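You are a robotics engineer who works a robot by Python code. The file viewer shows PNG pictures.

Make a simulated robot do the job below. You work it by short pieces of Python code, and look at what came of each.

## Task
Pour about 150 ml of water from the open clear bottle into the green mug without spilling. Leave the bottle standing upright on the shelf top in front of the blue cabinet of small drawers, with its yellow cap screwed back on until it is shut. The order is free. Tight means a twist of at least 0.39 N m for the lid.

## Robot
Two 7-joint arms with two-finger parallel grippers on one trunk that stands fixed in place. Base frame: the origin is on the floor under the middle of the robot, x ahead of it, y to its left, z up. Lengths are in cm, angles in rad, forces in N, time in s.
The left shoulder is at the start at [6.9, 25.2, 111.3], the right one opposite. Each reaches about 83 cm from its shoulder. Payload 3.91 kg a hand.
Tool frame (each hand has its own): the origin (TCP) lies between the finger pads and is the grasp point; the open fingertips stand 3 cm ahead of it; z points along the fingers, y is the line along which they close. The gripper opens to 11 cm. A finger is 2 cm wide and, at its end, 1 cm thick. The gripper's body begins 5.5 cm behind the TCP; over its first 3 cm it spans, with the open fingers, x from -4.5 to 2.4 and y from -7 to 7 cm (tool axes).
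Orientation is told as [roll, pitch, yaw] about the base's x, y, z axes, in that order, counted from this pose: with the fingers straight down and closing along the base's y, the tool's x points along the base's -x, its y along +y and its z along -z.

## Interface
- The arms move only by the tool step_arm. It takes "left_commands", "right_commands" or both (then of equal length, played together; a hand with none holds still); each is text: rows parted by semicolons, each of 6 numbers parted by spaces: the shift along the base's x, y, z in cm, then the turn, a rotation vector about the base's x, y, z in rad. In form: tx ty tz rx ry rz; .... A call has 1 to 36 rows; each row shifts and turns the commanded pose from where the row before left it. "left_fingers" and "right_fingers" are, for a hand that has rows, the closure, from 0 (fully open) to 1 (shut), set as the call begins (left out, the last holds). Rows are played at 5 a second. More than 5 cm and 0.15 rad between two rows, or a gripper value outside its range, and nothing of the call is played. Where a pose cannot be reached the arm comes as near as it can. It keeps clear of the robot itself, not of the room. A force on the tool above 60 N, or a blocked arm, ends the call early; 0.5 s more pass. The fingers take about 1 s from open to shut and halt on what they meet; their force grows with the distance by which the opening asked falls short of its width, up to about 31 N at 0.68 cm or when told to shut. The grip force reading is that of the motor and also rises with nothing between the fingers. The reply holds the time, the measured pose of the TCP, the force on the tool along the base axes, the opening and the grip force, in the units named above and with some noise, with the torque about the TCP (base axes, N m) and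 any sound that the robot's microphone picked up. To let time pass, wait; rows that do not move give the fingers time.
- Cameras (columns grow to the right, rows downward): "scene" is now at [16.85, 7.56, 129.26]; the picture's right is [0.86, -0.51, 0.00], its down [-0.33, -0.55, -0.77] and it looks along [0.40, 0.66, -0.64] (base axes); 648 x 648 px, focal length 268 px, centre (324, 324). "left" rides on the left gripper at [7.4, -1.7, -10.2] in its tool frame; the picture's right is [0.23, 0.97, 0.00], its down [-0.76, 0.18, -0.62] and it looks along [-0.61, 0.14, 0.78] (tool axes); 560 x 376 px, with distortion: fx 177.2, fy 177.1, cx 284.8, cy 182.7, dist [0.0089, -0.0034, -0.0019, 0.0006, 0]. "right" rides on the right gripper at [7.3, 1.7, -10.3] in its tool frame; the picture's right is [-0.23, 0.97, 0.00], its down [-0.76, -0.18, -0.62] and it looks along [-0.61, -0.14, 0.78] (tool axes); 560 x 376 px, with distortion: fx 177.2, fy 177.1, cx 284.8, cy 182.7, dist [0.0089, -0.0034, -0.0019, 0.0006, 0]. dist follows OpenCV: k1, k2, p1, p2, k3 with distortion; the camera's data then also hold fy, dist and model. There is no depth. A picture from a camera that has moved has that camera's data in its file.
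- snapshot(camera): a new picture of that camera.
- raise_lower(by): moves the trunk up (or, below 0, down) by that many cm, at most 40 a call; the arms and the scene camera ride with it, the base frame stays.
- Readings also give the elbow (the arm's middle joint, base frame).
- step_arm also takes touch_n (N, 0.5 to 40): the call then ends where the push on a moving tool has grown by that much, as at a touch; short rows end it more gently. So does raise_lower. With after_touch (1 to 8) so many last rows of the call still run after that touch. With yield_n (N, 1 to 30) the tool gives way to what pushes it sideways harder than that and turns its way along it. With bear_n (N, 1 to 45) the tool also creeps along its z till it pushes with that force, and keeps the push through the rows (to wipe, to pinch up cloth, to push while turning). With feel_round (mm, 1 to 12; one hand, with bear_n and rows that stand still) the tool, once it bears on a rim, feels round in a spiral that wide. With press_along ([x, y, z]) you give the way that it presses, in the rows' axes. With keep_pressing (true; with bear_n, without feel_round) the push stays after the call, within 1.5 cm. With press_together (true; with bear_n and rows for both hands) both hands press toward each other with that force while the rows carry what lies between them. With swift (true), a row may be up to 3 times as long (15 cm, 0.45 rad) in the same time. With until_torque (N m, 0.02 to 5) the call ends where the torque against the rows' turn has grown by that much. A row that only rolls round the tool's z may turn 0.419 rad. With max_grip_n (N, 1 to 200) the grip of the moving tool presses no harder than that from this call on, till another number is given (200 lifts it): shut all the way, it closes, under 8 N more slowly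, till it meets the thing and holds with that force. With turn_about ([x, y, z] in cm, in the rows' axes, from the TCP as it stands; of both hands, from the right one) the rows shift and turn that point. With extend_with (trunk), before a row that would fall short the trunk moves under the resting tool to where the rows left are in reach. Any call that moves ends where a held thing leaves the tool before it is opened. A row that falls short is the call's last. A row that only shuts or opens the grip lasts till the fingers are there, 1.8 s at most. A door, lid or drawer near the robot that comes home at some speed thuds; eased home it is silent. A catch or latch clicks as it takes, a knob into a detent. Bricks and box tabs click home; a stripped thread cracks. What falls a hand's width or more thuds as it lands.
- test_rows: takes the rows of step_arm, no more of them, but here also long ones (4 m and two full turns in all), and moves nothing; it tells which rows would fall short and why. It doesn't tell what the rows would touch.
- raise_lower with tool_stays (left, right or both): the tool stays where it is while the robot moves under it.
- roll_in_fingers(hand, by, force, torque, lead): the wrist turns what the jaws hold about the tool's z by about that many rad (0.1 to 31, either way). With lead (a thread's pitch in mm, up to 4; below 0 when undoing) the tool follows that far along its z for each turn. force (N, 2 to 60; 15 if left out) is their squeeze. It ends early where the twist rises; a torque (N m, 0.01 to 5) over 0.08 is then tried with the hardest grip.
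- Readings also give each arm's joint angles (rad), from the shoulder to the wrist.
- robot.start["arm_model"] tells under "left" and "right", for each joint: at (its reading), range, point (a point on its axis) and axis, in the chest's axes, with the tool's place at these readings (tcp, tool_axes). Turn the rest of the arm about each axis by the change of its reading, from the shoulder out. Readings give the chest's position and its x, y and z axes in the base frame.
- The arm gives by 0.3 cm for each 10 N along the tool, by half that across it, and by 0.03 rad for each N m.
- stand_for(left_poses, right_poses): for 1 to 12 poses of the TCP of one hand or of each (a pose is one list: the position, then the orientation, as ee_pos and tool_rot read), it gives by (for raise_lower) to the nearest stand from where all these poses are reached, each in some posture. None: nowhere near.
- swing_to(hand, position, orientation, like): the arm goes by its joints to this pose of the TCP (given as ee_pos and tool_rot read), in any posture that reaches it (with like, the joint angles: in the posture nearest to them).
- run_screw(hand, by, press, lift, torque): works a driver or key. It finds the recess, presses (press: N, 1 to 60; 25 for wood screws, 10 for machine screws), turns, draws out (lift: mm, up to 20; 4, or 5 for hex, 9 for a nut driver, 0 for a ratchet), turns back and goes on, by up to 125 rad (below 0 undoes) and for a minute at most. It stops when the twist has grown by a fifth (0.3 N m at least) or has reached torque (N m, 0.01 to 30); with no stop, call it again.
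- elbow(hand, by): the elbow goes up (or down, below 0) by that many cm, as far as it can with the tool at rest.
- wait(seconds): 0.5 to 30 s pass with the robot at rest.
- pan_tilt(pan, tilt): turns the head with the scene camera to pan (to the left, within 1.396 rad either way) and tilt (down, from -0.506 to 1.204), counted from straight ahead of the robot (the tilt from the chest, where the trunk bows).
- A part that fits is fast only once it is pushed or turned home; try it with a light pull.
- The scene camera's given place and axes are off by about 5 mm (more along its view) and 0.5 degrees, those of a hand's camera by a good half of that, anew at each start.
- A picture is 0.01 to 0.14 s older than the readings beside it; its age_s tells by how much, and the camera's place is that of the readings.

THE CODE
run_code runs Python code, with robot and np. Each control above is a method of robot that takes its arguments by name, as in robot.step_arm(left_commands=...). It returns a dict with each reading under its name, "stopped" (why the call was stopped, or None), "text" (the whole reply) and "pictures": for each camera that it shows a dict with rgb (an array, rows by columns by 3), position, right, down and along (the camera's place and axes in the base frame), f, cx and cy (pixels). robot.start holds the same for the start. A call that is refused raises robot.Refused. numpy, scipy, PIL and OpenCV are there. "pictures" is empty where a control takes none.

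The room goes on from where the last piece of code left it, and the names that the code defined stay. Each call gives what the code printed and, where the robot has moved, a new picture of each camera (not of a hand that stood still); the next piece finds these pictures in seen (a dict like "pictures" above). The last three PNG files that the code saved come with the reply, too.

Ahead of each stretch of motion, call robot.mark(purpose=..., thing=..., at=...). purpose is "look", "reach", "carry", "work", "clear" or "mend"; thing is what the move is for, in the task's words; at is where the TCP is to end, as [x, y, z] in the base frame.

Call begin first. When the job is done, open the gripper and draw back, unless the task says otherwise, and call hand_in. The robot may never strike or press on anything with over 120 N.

Request:
begin()

```text
The code runs in /workdir/runs/start0.
time: 0.0
left_ee_pos: [23.58, 27.91, 126.64]
left_tool_rot: [-0.001, -0.001, 0.0]
left_contact_force: [-0.8, -0.5, 0.8]
left_ft_torque: [-0.03, 0.02, 0.02]
left_grip_width: 10.97
left_gripper_force: 0.0
left_joint angles: [0.642, 2.234, 0.827, 2.054, -0.464, 1.885, -2.203]
left_elbow: [5.64, 50.33, 133.91]
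right_ee_pos: [43.08, 1.75, 123.83]
right_tool_rot: [-0.001, -0.002, 0.001]
right_contact_force: [0.3, -0.7, -0.3]
right_ft_torque: [0.01, -0.01, 0.03]
right_grip_width: 11.0
right_gripper_force: 0.1
right_joint angles: [2.594, 0.065, -1.267, 1.269, -1.131, 2.011, -1.758]
right_elbow: [35.35, -24.68, 128.74]
trunk travel left (down, up): [-37.7, 13.7]
chest position: [5.07, -0.02, 112.24]
chest axes: [[0.8763, 0.0002, -0.4819], [-0.0002, 1.0, 0.0], [0.4819, 0.0001, 0.8763]]
head pan, tilt: [1.031, 0.689]
at 0 s; pictures: scene, right, left
```

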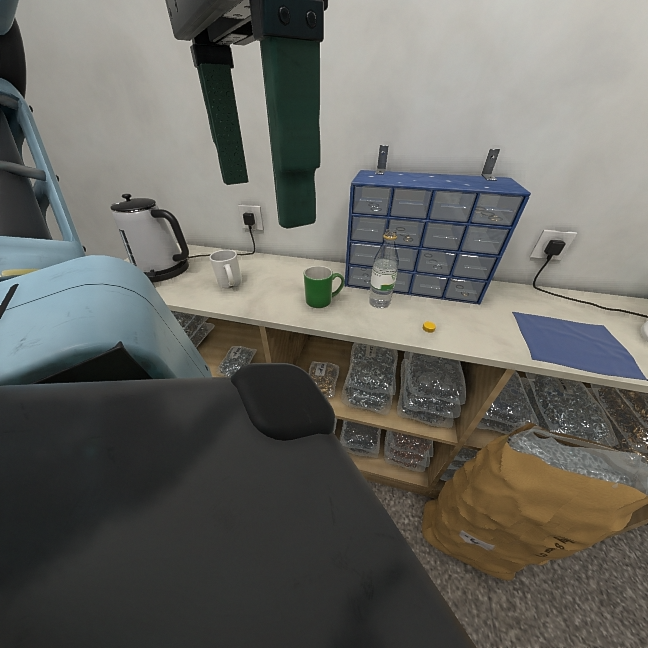

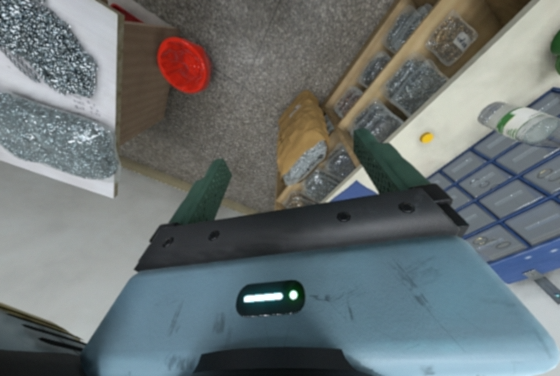

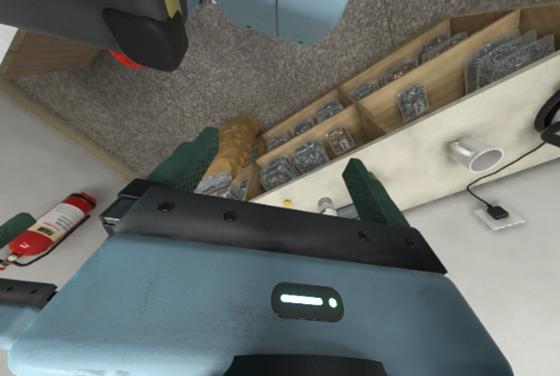

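```python
import json, cv2
from PIL import Image
s=robot.start
for k,v in s.items():
    if k not in('pictures','text'): print(k,v)
for k,p in s['pictures'].items():
    print(k,{a:(b if a!='rgb' else b.shape) for a,b in p.items()})
def crop(p,x0,y0,x1,y1,sc,name):
    im=Image.fromarray(p['rgb'] if isinstance(p,dict) else p).crop((x0,y0,x1,y1)).resize(((x1-x0)*sc,(y1-y0)*sc),Image.BICUBIC); im.save(name)
crop(s['pictures']['scene'],280,210,460,350,6,'a.png')
crop(s['pictures']['right'],400,0,560,180,6,'b.png')
print([m for m in dir(robot) if not m.startswith('_')])
```

```text
stopped None
time 0.0
left_ee_pos [23.58, 27.91, 126.64]
left_tool_rot [-0.001, -0.001, 0.0]
left_contact_force [-0.8, -0.5, 0.8]
left_ft_torque [-0.03, 0.02, 0.02]
left_grip_width 10.97
left_gripper_force 0.0
left_joint angles [0.642, 2.234, 0.827, 2.054, -0.464, 1.885, -2.203]
left_elbow [5.64, 50.33, 133.91]
right_ee_pos [43.08, 1.75, 123.83]
right_tool_rot [-0.001, -0.002, 0.001]
right_contact_force [0.3, -0.7, -0.3]
right_ft_torque [0.01, -0.01, 0.03]
right_grip_width 11.0
right_gripper_force 0.1
right_joint angles [2.594, 0.065, -1.267, 1.269, -1.131, 2.011, -1.758]
right_elbow [35.35, -24.68, 128.74]
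trunk travel left (down, up) [-37.7, 13.7]
chest position [5.07, -0.02, 112.24]
chest axes [[0.8763, 0.0002, -0.4819], [-0.0002, 1.0, 0.0], [0.4819, 0.0001, 0.8763]]
head pan, tilt [1.031, 0.689]
arm_model {'left': {'at': [0.64263, 2.23437, 0.82798, 2.05408, -0.46338, 1.88461, -2.20173], 'range': [[-1.15192, 2.96706], [-0.40143, 2.56563], [-2.56563, 2.56563], [0.03491, 2.51327], [-2.86234, 2.86234], [-2.00713, 2.00713], [-3.00197, 3.00197]], 'point': [[2.0, 18.2, 0.0], [2.0, 25.2, 0.0], [-1.69, 33.07, 4.92], [-9.71, 50.06, 19.02], [-7.05, 43.97, 26.86], [0.12, 27.93, 38.17], [2.77, 27.93, 33.35]], 'axis': [[0.0, -1.0, 0.0], [0.8005, 0.0, 0.5993], [0.3692, -0.7878, -0.4931], [0.909, 0.4166, 0.015], [-0.3429, 0.7678, -0.5412], [0.7072, 0.5902, 0.3893], [-0.4823, 0.0001, 0.876]], 'slides': [False, False, False, False, False, False, False], 'tcp': [9.28, 27.93, 21.52], 'tool_axes': [[-0.876, -0.0004, -0.4823], [-0.0003, 1.0, -0.0003], [0.4823, -0.0001, -0.876]]}, 'right': {'at': [2.59286, 0.06545, -1.26659, 1.26833, -1.13115, 2.00992, -1.75807], 'range': [[-1.15192, 2.96706], [-0.40143, 2.56563], [-2.56563, 2.56563], [0.03491, 2.51327], [-2.86234, 2.86234], [-2.00713, 2.00713], [-3.00197, 3.00197]], 'point': [[2.0, -18.2, 0.0], [2.0, -25.2, 0.0], [7.2, -25.85, 8.5], [18.65, -24.52, 28.96], [19.77, -16.81, 35.67], [18.56, 1.76, 45.15], [21.22, 1.76, 40.33]], 'axis': [[0.0, -1.0, 0.0], [0.8532, 0.0, -0.5216], [0.5205, -0.0654, 0.8514], [-0.8242, -0.2989, 0.4809], [-0.0579, 0.8893, 0.4536], [-0.8606, 0.1859, -0.4742], [0.4827, 0.0, -0.8758]], 'slides': [False, False, False, False, False, False, False], 'tcp': [27.73, 1.76, 28.51], 'tool_axes': [[-0.8758, -0.0003, -0.4827], [-0.0002, 1.0, -0.0001], [0.4827, 0.0, -0.8758]]}}
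scene {'position': array([ 16.85,   7.56, 129.26]), 'right': array([ 0.8583, -0.5132,  0.    ]), 'down': array([-0.3267, -0.5463, -0.7712]), 'along': array([ 0.3958,  0.6619, -0.6366]), 'f': 267.9, 'cx': 324.0, 'cy': 324.0, 'age_s': 0.121, 'rgb': (648, 648, 3)}
right {'position': array([ 35.62,   3.53, 134.06]), 'right': array([2.284e-01, 9.735e-01, 6.000e-04]), 'down': array([ 0.7607, -0.1789,  0.624 ]), 'along': array([ 0.6077, -0.142 , -0.7814]), 'f': 177.2, 'cx': 284.8, 'cy': 182.7, 'fy': 177.1, 'dist': array([ 0.0089, -0.0034, -0.0019,  0.0006,  0.    ]), 'model': 'radial', 'age_s': 0.126, 'rgb': (376, 560, 3)}
left {'position': array([ 16.21,  26.21, 136.9 ]), 'right': array([-2.282e-01,  9.736e-01, -3.000e-04]), 'down': array([0.762 , 0.1788, 0.6224]), 'along': array([ 0.606 ,  0.1418, -0.7827]), 'f': 177.2, 'cx': 284.8, 'cy': 182.7, 'fy': 177.1, 'dist': array([ 0.0089, -0.0034, -0.0019,  0.0006,  0.    ]), 'model': 'radial', 'age_s': 0.117, 'rgb': (376, 560, 3)}
['Refused', 'start']
at 0 s; pictures: a.png, b.png
```

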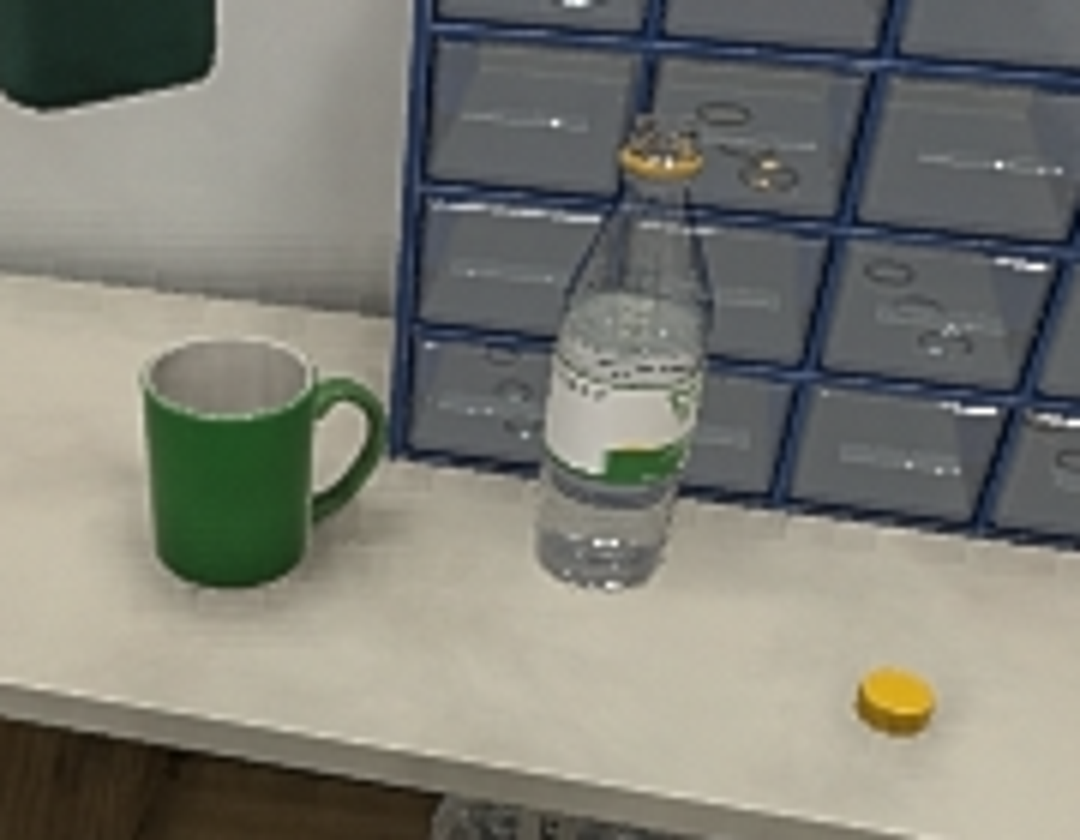

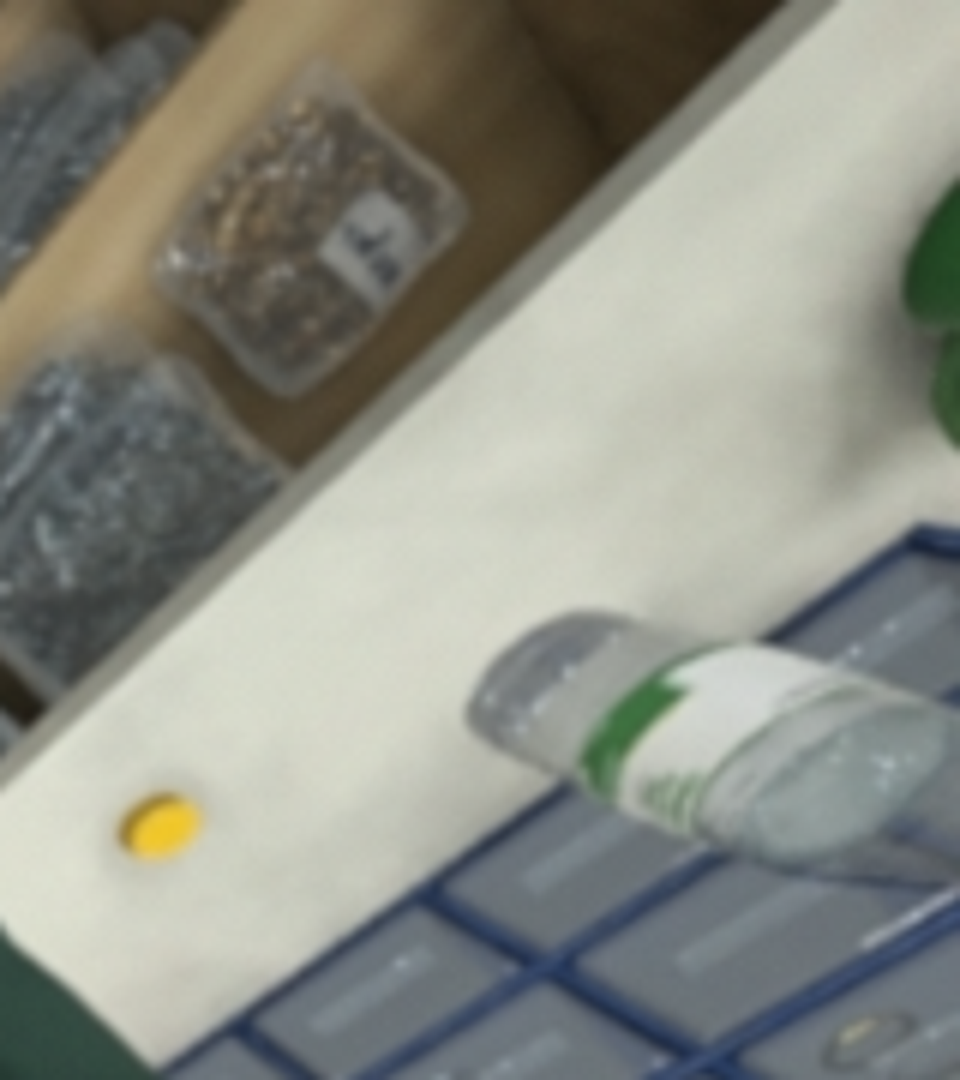

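```python
from scipy.spatial.transform import Rotation as Rot
def ray(p,u,v):
    if 'dist' in p:
        K=np.array([[p['f'],0,p['cx']],[0,p['fy'],p['cy']],[0,0,1.]])
        x,y=cv2.undistortPoints(np.array([[[u,v]]],float),K,np.array(p['dist'],float))[0,0]
    else:
        x=(u-p['cx'])/p['f']; y=(v-p['cy'])/p['f']
    d=np.array(p['along'])+x*np.array(p['right'])+y*np.array(p['down'])
    return np.array(p['position'],float),d/np.linalg.norm(d)
def proj(p,P):
    P=np.atleast_2d(np.array(P,float))-np.array(p['position'])
    c=np.stack([P@p['right'],P@p['down'],P@p['along']],1)
    if 'dist' in p:
        K=np.array([[p['f'],0,p['cx']],[0,p['fy'],p['cy']],[0,0,1.]])
        return cv2.projectPoints(c,np.zeros(3),np.zeros(3),K,np.array(p['dist'],float))[0][:,0]
    return np.stack([c[:,0]/c[:,2]*p['f']+p['cx'],c[:,1]/c[:,2]*p['f']+p['cy']],1)
def tri(rs):
    A=np.zeros((3,3));b=np.zeros(3)
    for o,d in rs:
        M=np.eye(3)-np.outer(d,d);A+=M;b+=M@o
    P=np.linalg.solve(A,b)
    return P,[round(float(np.linalg.norm(np.cross(P-o,d))),2) for o,d in rs]
def onz(p,u,v,z):
    o,d=ray(p,u,v);return o+d*(z-o[2])/d[2]
np.set_printoptions(precision=3,suppress=True)
P0=s['pictures']
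def yellow(p,x0,y0,x1,y1):
    a=p['rgb'].astype(float)[y0:y1,x0:x1]
    w=np.clip((a[...,0]+a[...,1])/2-a[...,2]-40,0,40)
    ys,xs=np.mgrid[y0:y1,x0:x1]
    return (w*xs).sum()/w.sum(),(w*ys).sum()/w.sum(),w.sum()/40
cs=yellow(P0['scene'],415,315,445,340);cr=yellow(P0['right'],415,128,440,150);cl=yellow(P0['left'],281,197,295,210)
print(cs,cr,cl)
print(tri([ray(P0['scene'],*cs[:2]),ray(P0['right'],*cr[:2]),ray(P0['left'],*cl[:2])]))
print(tri([ray(P0['right'],*cr[:2]),ray(P0['left'],*cl[:2])]))
crop(P0['left'],250,150,400,250,7,'a.png')
crop(P0['scene'],0,130,648,450,2,'b.png')
```

```text
(np.float64(428.8416425550857), np.float64(326.10683285110173), np.float64(112.325)) (np.float64(426.45642556956426), np.float64(137.4422694094227), np.float64(113.025)) (np.float64(286.7672082717873), np.float64(202.81152141802067), np.float64(42.3125))
(array([66.709, 38.827, 85.091]), [0.17, 0.06, 0.21])
(array([66.849, 38.927, 84.786]), [0.1, 0.1])
at 0 s; pictures: a.png, b.png
```

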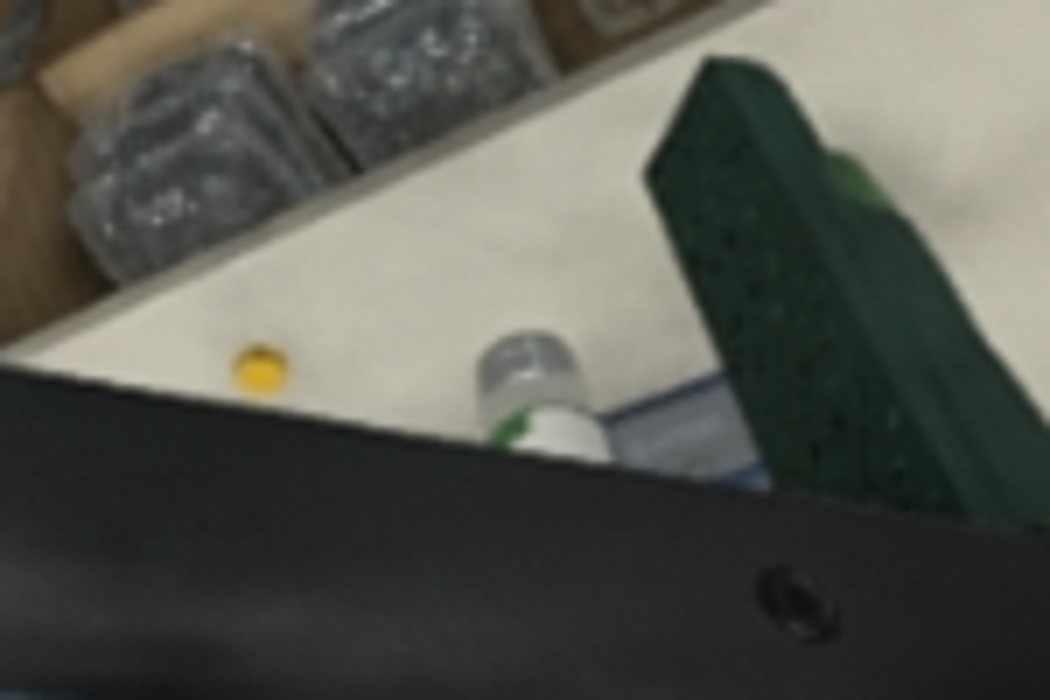

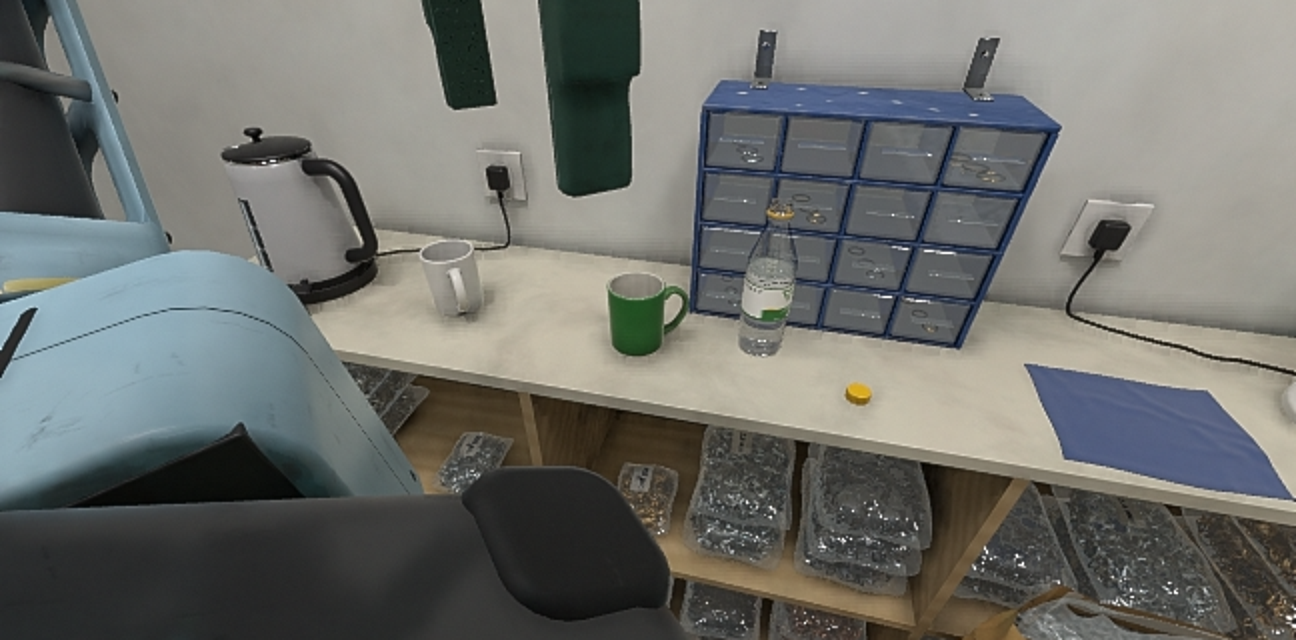

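```python
def snap(cam,n=1):
    ps=[robot.snapshot(camera=cam)['pictures'][cam] for i in range(n)]
    p=dict(ps[-1]); p['rgb']=np.clip(np.mean([q['rgb'].astype(float) for q in ps],0)+.5,0,255).astype(np.uint8); return p
S0=snap('scene',6);R0=snap('right',6);L0=snap('left',6)
crop(S0,295,222,415,317,10,'a.png')
zt=84.2
for n,(u,v) in dict(edgeL=(170,305.5),edgeM=(353,338),edgeR=(640,378),cabL=(345.3,286),cabR=(480,303.5),bottle=(380,301),mug=(318.3,300.5),wall1=(300,256.5),wall2=(600,293),wmug=(230,283),cloth=(513,312),cloth2=(532,358)).items():
    print(n,onz(S0,u,v,zt))
print('right',[onz(R0,u,v,zt) for u,v in [(400,131),(539,0),(553,87.5)]])
print('left',[onz(L0,u,v,zt) for u,v in [(253,200),(360,150)]])
print(tri([ray(S0,345.2,286),ray(R0,553,87.3)]))
```

```text
edgeL [11.055 84.39  84.2  ]
edgeM [48.246 46.023 84.2  ]
edgeR [93.217  4.513 84.2  ]
cabL [60.472 67.267 84.2  ]
cabR [88.669 39.145 84.2  ]
bottle [64.507 55.08  84.2  ]
mug [49.02  64.641 84.2  ]
wall1 [57.726 93.701 84.2  ]
wall2 [125.339  23.728  84.2  ]
wmug [29.418 87.985 84.2  ]
cloth [92.888 31.833 84.2  ]
cloth2 [79.472 19.469 84.2  ]
right [array([63.37 , 31.474, 84.2  ]), array([41.057, 53.921, 84.2  ]), array([60.207, 67.157, 84.2  ])]
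left [array([68.888, 25.078, 84.2  ]), array([37.914, 56.802, 84.2  ])]
(array([59.906, 66.517, 84.729]), [0.04, 0.04])
at 0 s; pictures: a.png
```

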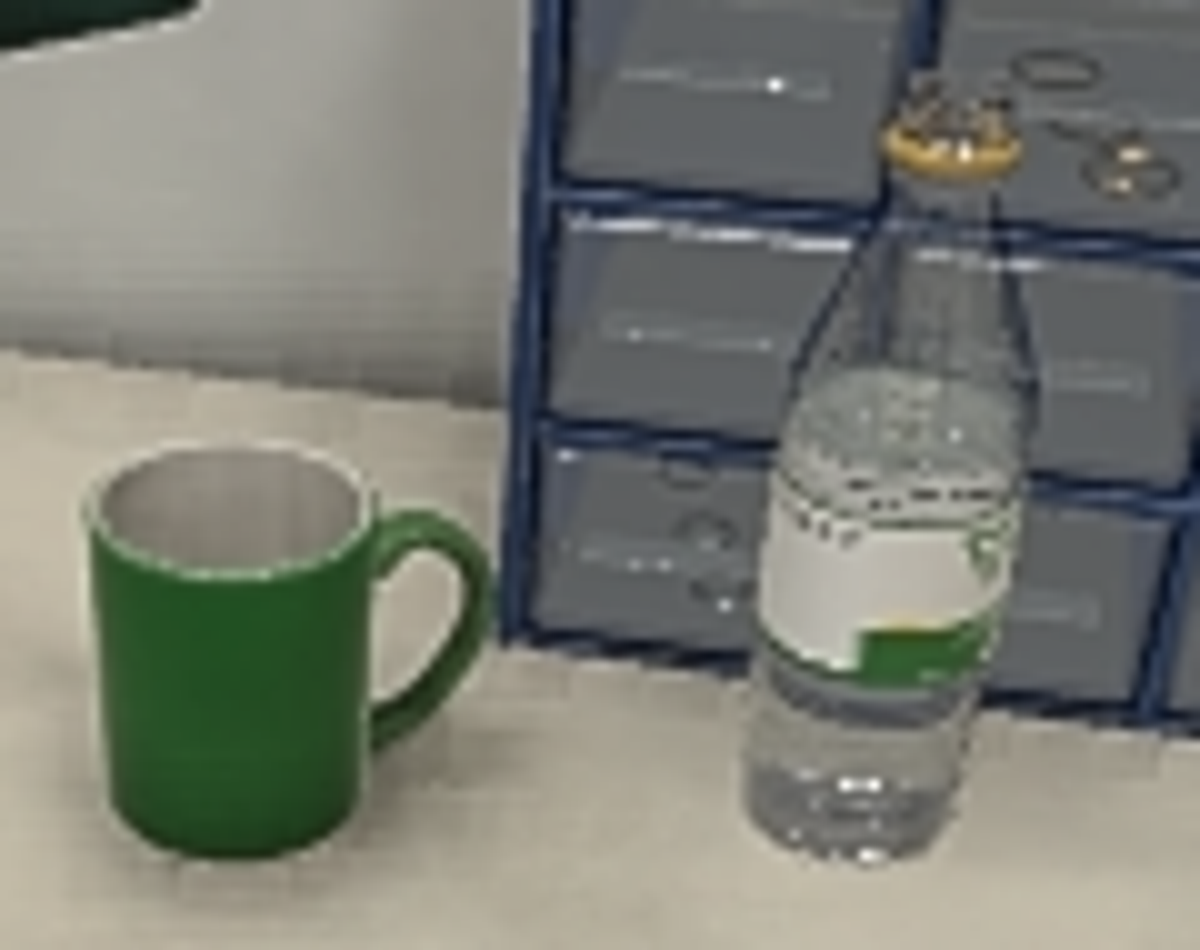

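```python
R_DOWN=np.array([[-1,0,0],[0,1,0],[0,0,-1.]])  # columns tool axes
def rpy2R(r): return Rot.from_euler('xyz',r).as_matrix()@R_DOWN
def R2rpy(R): return Rot.from_matrix(R@R_DOWN.T).as_euler('xyz')
def dl(d,l,z): return np.array([(d-l)/2**.5,(d+l)/2**.5,z])
def todl(P): return np.array([(P[0]+P[1])/2**.5,(P[1]-P[0])/2**.5,P[2]])
def sideR(az,pitch=0,camup=True):
    z=np.array([np.cos(az)*np.cos(pitch),np.sin(az)*np.cos(pitch),-np.sin(pitch)])
    y=np.array([-np.sin(az),np.cos(az),0.])
    x=np.cross(y,z)
    if (x[2]>0)!=camup: x,y=-x,-y
    return np.stack([x,y,z],1)
def pose(P,R): return [float(a) for a in list(P)+list(R2rpy(R))]
import warnings; warnings.filterwarnings('ignore')
for d in [60,64,68,70,72,74,76,80]:
    r=robot.stand_for(right_poses=[pose(dl(d,-24,93),sideR(np.pi/4,0.15))])
    print(d,r['text'])
```

```text
60 by: -20.0
64 by: -20.0
68 by: None
70 by: None
72 by: None
74 by: None
76 by: None
80 by: None
at 0 s; pictures: scene
```

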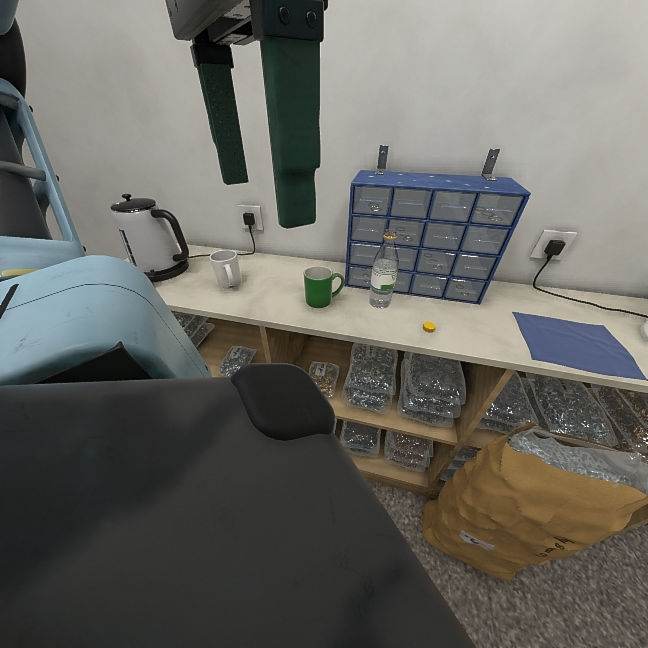

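```python
for l in [-16,-24,-32]:
  for z,pt in [(93,0),(93,0.1),(97,0.0),(90,0)]:
    print(l,z,pt,[robot.stand_for(right_poses=[pose(dl(d,l,z),sideR(np.pi/4+(l+24)/80,pt))]).get('by') for d in [65,66,67,68,70,72]])
print(robot.stand_for(right_poses=[pose(dl(60,-24,93),sideR(np.pi/4,0))]))
```

```text
-16 93 0 [None, None, None, None, None, None]
-16 93 0.1 [None, None, None, None, None, None]
-16 97 0.0 [None, None, None, None, None, None]
-16 90 0 [None, None, None, None, None, None]
-24 93 0 [-10.0, None, None, None, None, None]
-24 93 0.1 [-10.0, None, None, None, None, None]
-24 97 0.0 [-10.0, None, None, None, None, None]
-24 90 0 [-20.0, None, None, None, None, None]
-32 93 0 [-30.0, -30.0, -20.0, None, None, None]
-32 93 0.1 [-30.0, -20.0, -20.0, None, None, None]
-32 97 0.0 [-20.0, -20.0, -10.0, None, None, None]
-32 90 0 [-30.0, -30.0, -20.0, None, None, None]
{'stopped': None, 'text': 'by: -20.0', 'by': -20.0, 'pictures': {}}
at 0 s; pictures: scene
```

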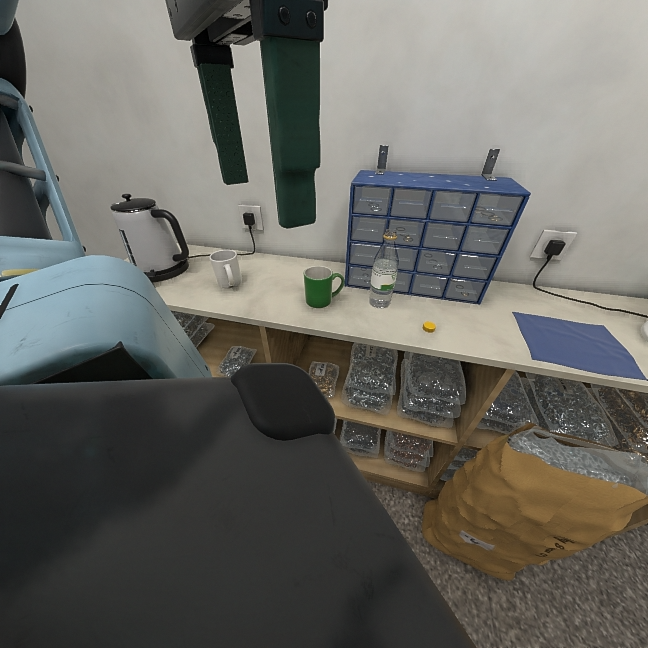

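```python
for t in [1,1,1,3,3,3]:
    r=robot.wait(seconds=t)
    print(t,{k:v for k,v in r.items() if 'force' in k or 'torque' in k or k=='time'})
print(r['text'])
```

```text
1 {'time': 1.0, 'left_contact_force': [1.5, -1.0, 0.5], 'left_mean force': [0.04, 0.03, -0.29], 'left_ft_torque': [-0.01, 0.0, 0.02], 'left_gripper_force': 0.1, 'right_contact_force': [0.2, 0.3, 0.1], 'right_mean force': [0.03, -0.13, -0.24], 'right_ft_torque': [-0.01, 0.02, 0.0], 'right_gripper_force': 0.1}
1 {'time': 2.0, 'left_contact_force': [0.0, 0.8, -0.3], 'left_mean force': [0.05, 0.08, -0.01], 'left_ft_torque': [-0.02, 0.0, 0.02], 'left_gripper_force': 0.1, 'right_contact_force': [-0.2, -0.2, -0.1], 'right_mean force': [-0.25, -0.33, -0.13], 'right_ft_torque': [-0.01, 0.02, 0.0], 'right_gripper_force': 0.0}
1 {'time': 3.0, 'left_contact_force': [-0.5, 1.2, -1.1], 'left_mean force': [-0.09, -0.12, 0.2], 'left_ft_torque': [-0.02, -0.01, -0.03], 'left_gripper_force': 0.0, 'right_contact_force': [0.3, -0.2, -0.1], 'right_mean force': [0.16, -0.13, 0.17], 'right_ft_torque': [0.0, 0.02, -0.01], 'right_gripper_force': 0.1}
3 {'time': 6.0, 'left_contact_force': [0.0, -0.1, 0.1], 'left_mean force': [-0.09, -0.05, 0.03], 'left_ft_torque': [0.0, 0.01, 0.04], 'left_gripper_force': 0.1, 'right_contact_force': [-0.9, -0.6, -0.6], 'right_mean force': [-0.15, -0.08, 0.04], 'right_ft_torque': [0.01, -0.03, 0.01], 'right_gripper_force': 0.2}
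3 {'time': 9.0, 'left_contact_force': [0.1, 0.9, 0.0], 'left_mean force': [0.02, -0.03, -0.04], 'left_ft_torque': [0.02, -0.04, 0.0], 'left_gripper_force': 0.1, 'right_contact_force': [-0.2, 0.0, -0.1], 'right_mean force': [-0.08, -0.1, -0.08], 'right_ft_torque': [0.01, 0.0, 0.0], 'right_gripper_force': 0.0}
3 {'time': 12.0, 'left_contact_force': [-0.4, 0.0, -0.3], 'left_mean force': [0.02, 0.07, -0.02], 'left_ft_torque': [-0.02, -0.02, 0.0], 'left_gripper_force': 0.1, 'right_contact_force': [-0.5, -0.3, -0.1], 'right_mean force': [-0.17, -0.06, 0.09], 'right_ft_torque': [0.01, 0.02, 0.01], 'right_gripper_force': 0.0}
time: 12.0
left_ee_pos: [23.58, 27.91, 126.64]
left_tool_rot: [-0.001, -0.001, 0.0]
left_contact_force: [-0.4, 0.0, -0.3]
left_mean force: [0.02, 0.07, -0.02]
left_ft_torque: [-0.02, -0.02, 0.0]
left_grip_width: 10.97
left_gripper_force: 0.1
left_joint angles: [0.642, 2.234, 0.827, 2.054, -0.464, 1.885, -2.203]
left_elbow: [5.64, 50.33, 133.91]
right_ee_pos: [43.09, 1.74, 123.83]
right_tool_rot: [-0.001, -0.002, 0.001]
right_contact_force: [-0.5, -0.3, -0.1]
right_mean force: [-0.17, -0.06, 0.09]
right_ft_torque: [0.01, 0.02, 0.01]
right_grip_width: 11.0
right_gripper_force: 0.0
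right_joint angles: [2.594, 0.065, -1.267, 1.269, -1.131, 2.011, -1.758]
right_elbow: [35.35, -24.68, 128.74]
trunk travel left (down, up): [-37.7, 13.7]
chest position: [5.07, -0.02, 112.24]
chest axes: [[0.8763, 0.0, -0.4819], [0.0, 1.0, 0.0], [0.4819, 0.0, 0.8763]]
head pan, tilt: [1.031, 0.689]
at 12 s; pictures: scene
```

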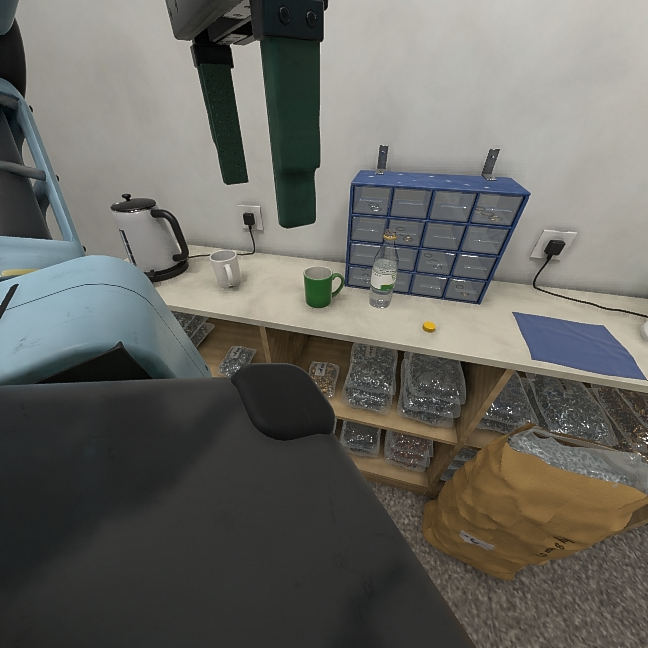

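```python
from scipy.optimize import least_squares
from PIL import ImageDraw
def circ(c,r,ax=(0,0,1),n=72):
    ax=np.array(ax,float);ax/=np.linalg.norm(ax)
    e1=np.cross(ax,[1,0.1,0.05]);e1/=np.linalg.norm(e1);e2=np.cross(ax,e1)
    t=np.linspace(0,2*np.pi,n)
    return np.array(c)+r*(np.outer(np.cos(t),e1)+np.outer(np.sin(t),e2))
def overlay(p,box,sc,curves,name=None,col=(255,0,0)):
    x0,y0,x1,y1=box
    im=Image.fromarray(p['rgb']).crop(box).resize(((x1-x0)*sc,(y1-y0)*sc),Image.BICUBIC);d=ImageDraw.Draw(im)
    for c in curves:
        q=(proj(p,c)+0.5-[x0,y0])*sc
        if len(q)==1: d.ellipse([q[0,0]-3,q[0,1]-3,q[0,0]+3,q[0,1]+3],outline=col)
        else: d.line([tuple(a) for a in q],fill=col,width=1)
    if name: im.save(name)
    return im
def cp(pts,box,sc): return np.array(pts,float)/sc+[box[0],box[1]]-0.5
def dcurve(p,C,pts):
    q=proj(p,C);a=q[:-1];b=q[1:];out=[]
    for x in pts:
        t=np.clip(((x-a)*(b-a)).sum(1)/((b-a)**2).sum(1),0,1);out.append(np.linalg.norm(a+t[:,None]*(b-a)-x,axis=1).min())
    return np.array(out)
B=(295,222,415,317)
rim=cp([(86,510),(235,440),(377,510),(235,580),(130,460),(335,462),(130,560),(335,558)],B,10)
bot=cp([(108,795),(150,840),(232,860),(310,843),(358,795)],B,10)
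for zt in [84.0,84.3,84.6]:
    f=lambda x:np.r_[dcurve(S0,circ([x[0],x[1],x[2]],x[3]),rim),dcurve(S0,circ([x[0],x[1],zt+.1],x[4]),bot)]
    o=least_squares(f,[49,64.6,94,4,4]);print(zt,o.x,np.abs(o.fun).max())
crop(R0,470,90,560,160,12,'b.png')
crop(S0,362,224,406,312,12,'a.png')
```

```text
84.0 [49.153 65.055 93.326  3.975  3.732] 0.23675236037727243
84.3 [48.938 64.673 93.565  3.949  3.707] 0.23675233841718066
84.6 [48.723 64.291 93.804  3.923  3.682] 0.23675234993857638
at 12 s; pictures: b.png, a.png
```

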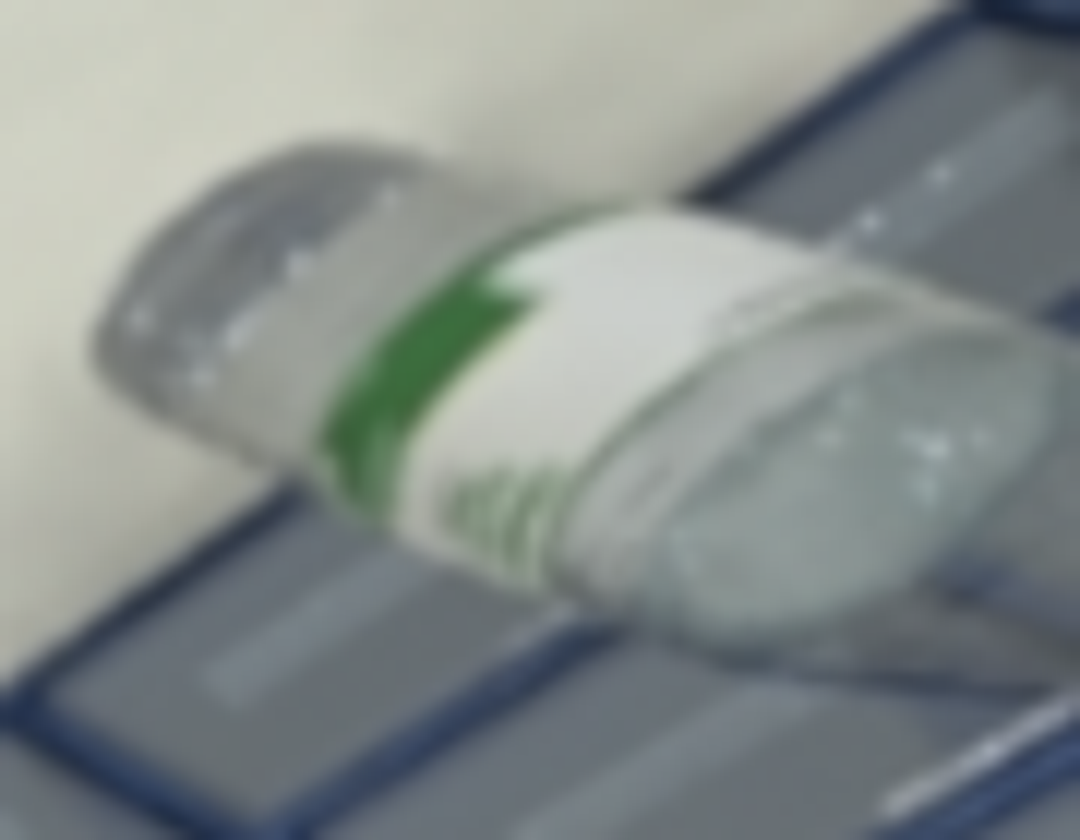

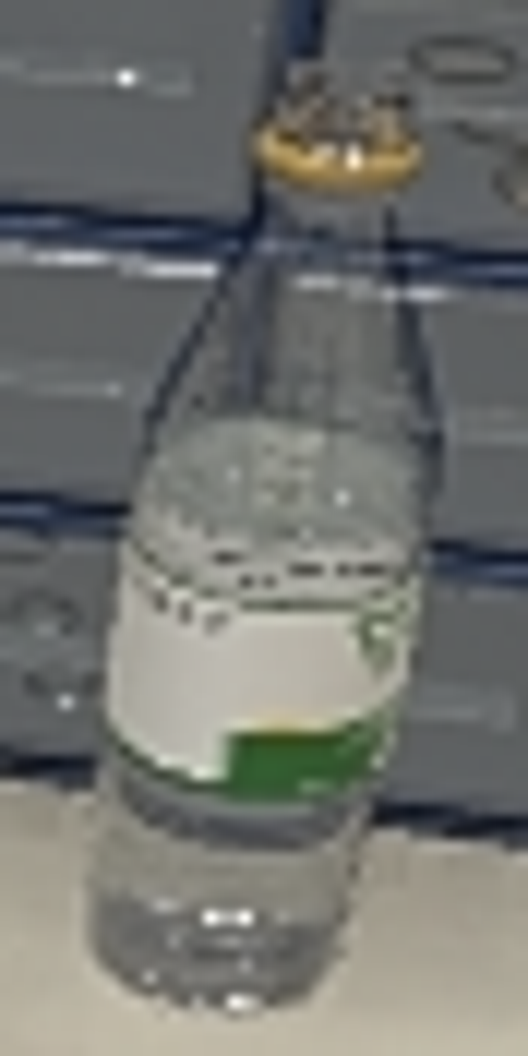

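```python
BR=(470,90,560,160);BS=(362,224,406,312)
wR=cp([(660,540),(740,430),(860,352),(980,320),(1058,380),(990,505),(880,590),(740,635),(670,600)],BR,12)
wS=cp([(140,480),(190,432),(290,420),(390,448),(425,505),(370,550),(270,552),(180,528)],BS,12)
l1R=cp([(320,440),(370,350),(470,258),(600,205)],BR,12); l1S=cp([(106,735),(160,778),(250,798),(340,792),(385,765)],BS,12)
l2R=cp([(555,530),(620,425),(740,340),(870,292)],BR,12); l2S=cp([(128,548),(185,590),(290,606),(390,592)],BS,12)
def f(x):
    c=lambda z,r:circ([x[0],x[1],z],r)
    return np.r_[dcurve(R0,c(x[2],x[3]),wR),dcurve(S0,c(x[2],x[3]),wS),dcurve(R0,c(x[4],x[6]),l1R),dcurve(S0,c(x[4],x[6]),l1S),dcurve(R0,c(x[5],x[6]),l2R),dcurve(S0,c(x[5],x[6]),l2S)]
o=least_squares(f,[64.5,55,97,3.2,91,95,3.3]);print(o.x,np.abs(o.fun).max())
bx,by=o.x[:2]
def zon(p,u,v,xy):
    o,d=ray(p,u,v);t=((np.array(xy)-o[:2])@d[:2])/(d[:2]@d[:2]);return o+t*d
for n,q in dict(ring=(338,152),ringL=(252,148),ringR=(424,158),top=(348,95),neckL=(265,210),neckR=(395,222),shL=(150,410),shR=(440,430),bot=(218,945)).items():
    P=zon(S0,*cp([q],BS,12)[0],(bx,by));print(n,P,np.hypot(P[0]-bx,P[1]-by))

# kinematics
AM=s['arm_model']
CH={'p':np.array(s['chest position']),'R':np.array(s['chest axes']).T}
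def rodr(a,t):
    K=np.array([[0,-a[2],a[1]],[a[2],0,-a[0]],[-a[1],a[0],0]]);return np.eye(3)+np.sin(t)*K+(1-np.cos(t))*K@K
MM={h:{k:np.array(v,float) for k,v in AM[h].items()} for h in AM}
for h in MM: MM[h]['axis']/=np.linalg.norm(MM[h]['axis'],axis=1)[:,None]
def fk(h,q,full=False):
    m=MM[h];R=CH['R'].copy();t=CH['p'].copy();pts=[];axs=[]
    for i in range(7):
        p=m['point'][i];pts.append(R@p+t);axs.append(R@m['axis'][i])
        Ri=rodr(m['axis'][i],q[i]-m['at'][i]);t=t+R@(p-Ri@p);R=R@Ri
    P=R@m['tcp']+t;Rt=R@m['tool_axes'].T
    return (P,Rt,np.array(pts),np.array(axs)) if full else (P,Rt)
for h in ['left','right']: print(fk(h,s[h+'_joint angles'],True)[:3])
```

```text
[62.873 53.616 97.135  2.904 91.198 95.93   3.305] 1.3260808150550432
ring [ 62.827  53.661 104.524] 0.06456312986701022
ringL [ 61.596  54.825 104.463] 1.7587705148515165
ringR [ 63.988  52.444 104.578] 1.617393047817849
top [ 62.84   53.649 105.679] 0.04677285236475402
neckL [ 61.917  54.533 103.208] 1.3254358939891386
neckR [ 63.756  52.698 103.216] 1.272772932088435
shL [60.57  55.707 98.668] 3.111544907869725
shR [64.839 51.467 98.912] 2.912131846792838
bot [62.93  53.559 85.227] 0.08014925596335694
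(array([ 23.593,  27.943, 126.603]), array([[-1.   , -0.   , -0.001],
       [-0.   ,  1.   ,  0.   ],
       [ 0.001,  0.   , -1.   ]]), array([[  6.819,  18.18 , 111.276],
       [  6.818,  25.18 , 111.276],
       [  5.958,  33.052, 117.363],
       [  5.735,  50.049, 133.577],
       [ 11.856,  43.967, 139.16 ],
       [ 23.611,  27.94 , 145.608],
       [ 23.604,  27.941, 140.107]]))
(array([ 43.07 ,   1.745, 123.878]), array([[-1.   , -0.001,  0.002],
       [-0.001,  1.   , -0.002],
       [-0.002, -0.002, -1.   ]]), array([[  6.826, -18.22 , 111.276],
       [  6.828, -25.22 , 111.276],
       [ 15.475, -25.863, 116.229],
       [ 35.354, -24.518, 128.662],
       [ 39.555, -16.799, 134.   ],
       [ 43.034,   1.782, 142.879],
       [ 43.048,   1.772, 137.373]]))
at 12 s; pictures: none, as the robot has not moved
```

```python
def jac(h,q):
    P,R,pts,axs=fk(h,q,True)
    return P,R,pts,np.vstack([np.cross(axs,P-pts).T/30,axs.T])
def ik(h,P,R,q0,it=80,mg=0.03):
    q=np.array(q0,float);lo,hi=MM[h]['range'].T
    for i in range(it):
        p,r,pts,J=jac(h,q)
        e=np.r_[(P-p)/30,Rot.from_matrix(R@r.T).as_rotvec()]
        if np.linalg.norm(e)<1e-3:break
        w=np.ones(7)
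        for k in range(3):
            Jw=J*w;dq=Jw.T@np.linalg.solve(Jw@Jw.T+1e-3*np.eye(6),e)
            bad=((q<=lo+mg+1e-6)&(dq<0))|((q>=hi-mg-1e-6)&(dq>0))
            if not bad.any():break
            w[bad]=0
        dq*=min(1,0.3/(np.abs(dq).max()+1e-9))
        q=np.clip(q+dq,lo+mg,hi-mg)
    return q,np.linalg.norm(e)
def margin(h,q):
    lo,hi=MM[h]['range'].T;return np.minimum(q-lo,hi-q).min()
def allik(h,P,R,n=40,show=6):
    rng=np.random.default_rng(0);lo,hi=MM[h]['range'].T;out=[]
    for i in range(n):
        q,e=ik(h,P,R,rng.uniform(lo,hi))
        if e<2e-3 and all(np.abs(q-a).max()>0.5 for a in out): out.append(q)
    out.sort(key=lambda q:-margin(h,q))
    for q in out[:show]: print('  ',q.round(2),'m',round(margin(h,q),2),'elb',fk(h,q,True)[2][3].round(0))
    return out
bot0=np.array([62.87,53.62])
for up in [True,False]:
    Rg=sideR(np.radians(40),0.2,up)
    print('grasp',up);allik('left',np.r_[bot0,91.5],Rg)
    ax=np.array([np.cos(np.radians(40)),np.sin(np.radians(40)),0])
    print('pour');allik('left',dl(80,-4,98),rodr(ax,-1.55)@Rg)
for yaw in [0,90,-90,180]:
    print('cap',yaw);allik('left',np.array([66.7,38.8,87.7]),rpy2R([0,0,np.radians(yaw)]))
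```

```text
grasp True
   [ 0.94  0.86 -0.41  1.66 -0.31 -1.09 -1.87] m 0.85 elb [19. 50. 92.]
   [ 1.72  1.14 -1.59  1.66 -0.09 -1.2  -1.3 ] m 0.8 elb [ 22.  54. 106.]
   [-0.74  2.2   0.56  1.66  0.11 -1.2  -0.85] m 0.36 elb [ 27.  51. 116.]
   [0.85 0.43 0.08 1.66 2.71 0.92 0.76] m 0.15 elb [20. 39. 84.]
   [ 2.36 -0.12  2.49  1.66 -2.69  0.81 -2.66] m 0.07 elb [ 39.  23. 118.]
   [ 1.11 -0.17  0.73  1.66 -0.35 -0.62  2.95] m 0.05 elb [28. 21. 85.]
pour
   [ 0.69  0.57  0.17  1.87 -0.24 -0.73 -0.9 ] m 0.64 elb [15. 44. 85.]
   [ 1.99  1.35 -1.88  1.87 -0.34 -1.08  0.4 ] m 0.64 elb [ 17.  57. 109.]
   [ 0.92  1.23 -0.59  1.87 -0.37 -0.97  0.04] m 0.64 elb [ 14.  56. 101.]
   [ 0.92  0.02  0.6   1.87  0.11 -0.68 -1.89] m 0.42 elb [23. 28. 82.]
   [ 2.25 -0.25  2.19  1.87  0.29 -1.16  2.46] m 0.15 elb [ 39.  19. 115.]
   [-0.38  2.51 -0.13  1.87 -0.09 -1.28  1.29] m 0.06 elb [ 29.  45. 126.]
grasp False
   [ 1.1   1.01 -0.72  1.66 -0.24 -1.15  1.48] m 0.85 elb [20. 52. 97.]
   [ 0.87  0.69 -0.19  1.66 -0.37 -1.03  1.07] m 0.85 elb [19. 46. 88.]
   [ 1.92  1.13 -1.85  1.66 -0.04 -1.21  1.94] m 0.71 elb [ 23.  54. 108.]
   [ 0.99 -0.02  0.53  1.66 -0.42 -0.7   0.12] m 0.39 elb [25. 26. 83.]
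   [ 2.29 -0.2   2.38  1.66 -2.69  0.76  0.63] m 0.17 elb [ 40.  21. 116.]
   [ 0.85  0.42  0.09  1.66  2.71  0.92 -2.4 ] m 0.16 elb [20. 39. 84.]
pour
   [ 0.76  0.34  0.34  1.87 -0.11 -0.69  1.87] m 0.64 elb [17. 37. 82.]
   [ 0.94 -0.    0.63  1.87  0.13 -0.69  1.19] m 0.4 elb [23. 27. 82.]
   [ 2.24  1.32 -2.18  1.87 -0.33 -1.11 -2.67] m 0.33 elb [ 18.  57. 111.]
   [ 0.68  0.96 -0.14  1.87 -0.35 -0.86  2.81] m 0.19 elb [13. 52. 93.]
   [ 2.51  0.01  2.53  1.87  0.18 -1.25 -1.09] m 0.04 elb [ 38.  27. 123.]
   [ 2.43  1.27 -2.41  1.87  2.83  1.13  0.55] m 0.03 elb [ 19.  56. 113.]
cap 0
   [ 2.11  0.58 -1.89  0.77  1.81 -1.39  0.17] m 0.62 elb [ 36.  41. 112.]
   [ 2.17 -0.11  2.05  0.77 -1.98 -1.32 -0.59] m 0.29 elb [ 40.  24. 113.]
   [ 1.99 -0.15  1.56  0.77  1.62  1.51  2.52] m 0.25 elb [ 40.  23. 109.]
   [ 1.68  0.44 -0.57  0.77  0.71 -1.81  0.03] m 0.2 elb [ 36.  38. 102.]
   [ 2.28  0.48 -2.43  0.77  2.29 -1.22  0.08] m 0.13 elb [ 37.  39. 115.]
   [2.31 0.02 2.53 0.77 0.64 1.17 2.68] m 0.03 elb [ 40.  27. 117.]
cap 90
   [ 1.99  0.59 -1.56  0.77 -1.59  1.5  -1.39] m 0.51 elb [ 36.  41. 109.]
   [ 2.21  0.54 -2.17  0.77 -1.1   1.3  -1.44] m 0.4 elb [ 37.  40. 114.]
   [ 2.24  0.52 -2.26  0.77  2.12 -1.27  1.69] m 0.31 elb [ 37.  40. 114.]
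   [ 1.76  0.52 -0.87  0.77 -2.15  1.72 -1.46] m 0.29 elb [ 36.  40. 104.]
   [ 2.05 -0.14  1.7   0.77 -1.65 -1.46  0.95] m 0.26 elb [ 40.  23. 110.]
   [ 1.71  0.48 -0.7   0.77  0.83 -1.77  1.64] m 0.24 elb [ 36.  39. 103.]
cap -90
   [ 1.97  0.59 -1.49  0.77  1.5  -1.52 -1.39] m 0.49 elb [ 36.  41. 108.]
   [ 1.94 -0.14  1.41  0.77  1.77  1.57  0.95] m 0.26 elb [ 40.  23. 107.]
   [ 2.25 -0.05  2.31  0.77  0.89  1.23  1.04] m 0.26 elb [ 40.  26. 115.]
   [ 1.71  0.47 -0.68  0.77  0.82 -1.77 -1.5 ] m 0.23 elb [ 36.  39. 102.]
   [ 1.69  0.45 -0.62  0.77 -2.38  1.79  1.62] m 0.21 elb [ 36.  38. 102.]
   [ 2.29 -0.01  2.44  0.77 -2.39 -1.19 -2.06] m 0.13 elb [ 40.  27. 116.]
cap 180
   [ 1.79 -0.09  1.    0.77 -0.98 -1.72  2.59] m 0.28 elb [ 39.  25. 104.]
   [ 1.88 -0.13  1.24  0.77  1.93  1.64 -0.6 ] m 0.27 elb [ 40.  24. 106.]
   [ 2.26 -0.04  2.33  0.77  0.86  1.22 -0.53] m 0.23 elb [ 40.  26. 115.]
   [ 2.27  0.49 -2.39  0.77 -0.9   1.24  0.09] m 0.18 elb [ 37.  39. 115.]
   [ 1.66  0.4  -0.45  0.77 -2.54  1.83 -0.  ] m 0.18 elb [ 36.  37. 101.]
   [ 1.67  0.05  0.51  0.77 -0.47 -1.86  2.74] m 0.15 elb [ 38.  28. 101.]
at 12 s; pictures: none, as the robot has not moved
```

```python
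azg=np.radians(38);Rg=sideR(azg,0.2,True)
ug=np.array([np.cos(azg),np.sin(azg),0])
Ppre=np.r_[bot0,101]-15*ug
qL=np.array(s['left_joint angles'])
for q0 in [[0.94,0.86,-0.41,1.66,-0.31,-1.09,-1.87],[0.6,0.7,0,2,-0.31,-1.09,-1.87],[0.6,0.4,0.2,2,-0.31,-1.09,-2.2]]:
    q,e=ik('left',Ppre,Rg,q0);print(q,e,fk('left',q,True)[2][3])
q,e=ik('left',Ppre,Rg,[0.6,0.7,0,2,-0.31,-1.09,-1.87])
qpre=q
for t in np.linspace(0,1,11):
    P,R,pts,_=fk('left',qL+(q-qL)*t,True);print(round(t,1),P.round(0),'d',todl(P)[0].round(0),'z',R[:,2].round(2),'elb',pts[3].round(0),'wr',pts[5].round(0))
def rows_of(poses,P0,R0):
    out=[]
    for P,R in poses:
        out.append(np.r_[P-P0,Rot.from_matrix(R@R0.T).as_rotvec()]);P0,R0=P,R
    return np.array(out)
def txt(rows): return '; '.join(' '.join('%.5f'%v for v in r) for r in rows)
def slerp(Ra,Rb,t): return Rot.from_rotvec(Rot.from_matrix(Rb@Ra.T).as_rotvec()*t).as_matrix()@Ra
def line(Pa,Ra,Pb,Rb,n): return [(Pa+(Pb-Pa)*t,slerp(Ra,Rb,t)) for t in np.arange(1,n+1)/n]
Pa=np.array(s['left_ee_pos']);Ra=rpy2R(s['left_tool_rot'])
print(Rot.from_matrix(Rg@Ra.T).magnitude())
print(robot.test_rows(left_commands=txt(rows_of(line(Pa,Ra,Ppre,Rg,22),Pa,Ra)))['text'])
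```

```text
[ 0.806  1.001 -0.313  2.317 -0.182 -1.59  -1.962] 2.6408579529367747e-05 [15.137 52.71  94.25 ]
[ 0.73   0.795 -0.14   2.317 -0.26  -1.54  -2.182] 0.00012789516612581178 [15.033 48.645 88.94 ]
[ 0.71   0.503  0.028  2.317 -0.347 -1.446 -2.48 ] 3.511438374630795e-05 [15.734 41.31  83.395]
0.0 [ 24.  28. 127.] d 36.0 z [-0.  0. -1.] elb [  6.  50. 134.] wr [ 24.  28. 146.]
0.1 [ 28.  25. 126.] d 38.0 z [ 0.11 -0.4  -0.91] elb [  6.  53. 130.] wr [ 26.  33. 143.]
0.2 [ 32.  24. 127.] d 39.0 z [ 0.23 -0.71 -0.66] elb [  7.  55. 125.] wr [ 28.  37. 139.]
0.3 [ 36.  24. 129.] d 43.0 z [ 0.37 -0.88 -0.32] elb [  8.  57. 121.] wr [ 29.  41. 135.]
0.4 [ 41.  26. 131.] d 47.0 z [ 0.5  -0.86  0.05] elb [  9.  58. 116.] wr [ 31.  43. 130.]
0.5 [ 45.  31. 132.] d 53.0 z [ 0.64 -0.69  0.34] elb [ 10.  58. 111.] wr [ 33.  44. 125.]
0.6 [ 49.  36. 130.] d 60.0 z [ 0.76 -0.4   0.51] elb [ 11.  58. 106.] wr [ 34.  44. 120.]
0.7 [ 51.  41. 125.] d 65.0 z [ 0.85 -0.06  0.52] elb [ 12.  57. 101.] wr [ 35.  42. 115.]
0.8 [ 53.  45. 118.] d 69.0 z [0.89 0.25 0.37] elb [13. 55. 97.] wr [ 36.  40. 111.]
0.9 [ 53.  46. 110.] d 70.0 z [0.87 0.48 0.11] elb [14. 52. 93.] wr [ 36.  37. 108.]
1.0 [ 51.  44. 101.] d 67.0 z [ 0.77  0.6  -0.2 ] elb [15. 49. 89.] wr [ 36.  33. 105.]
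2.6328397395834395
left hand would fall short: row 10, 11, 12, 13, 14, 15, 16, 17, 18, 19, 20, 21, 22 (row 10: joint 6, 7 at its end (1 is at the shoulder); short by 1.0 cm and 0.07 rad; another posture of the arm reaches the last pose; with extend_with the robot looks for a place from which the rows are in reach)
at 12 s; pictures: scene
```

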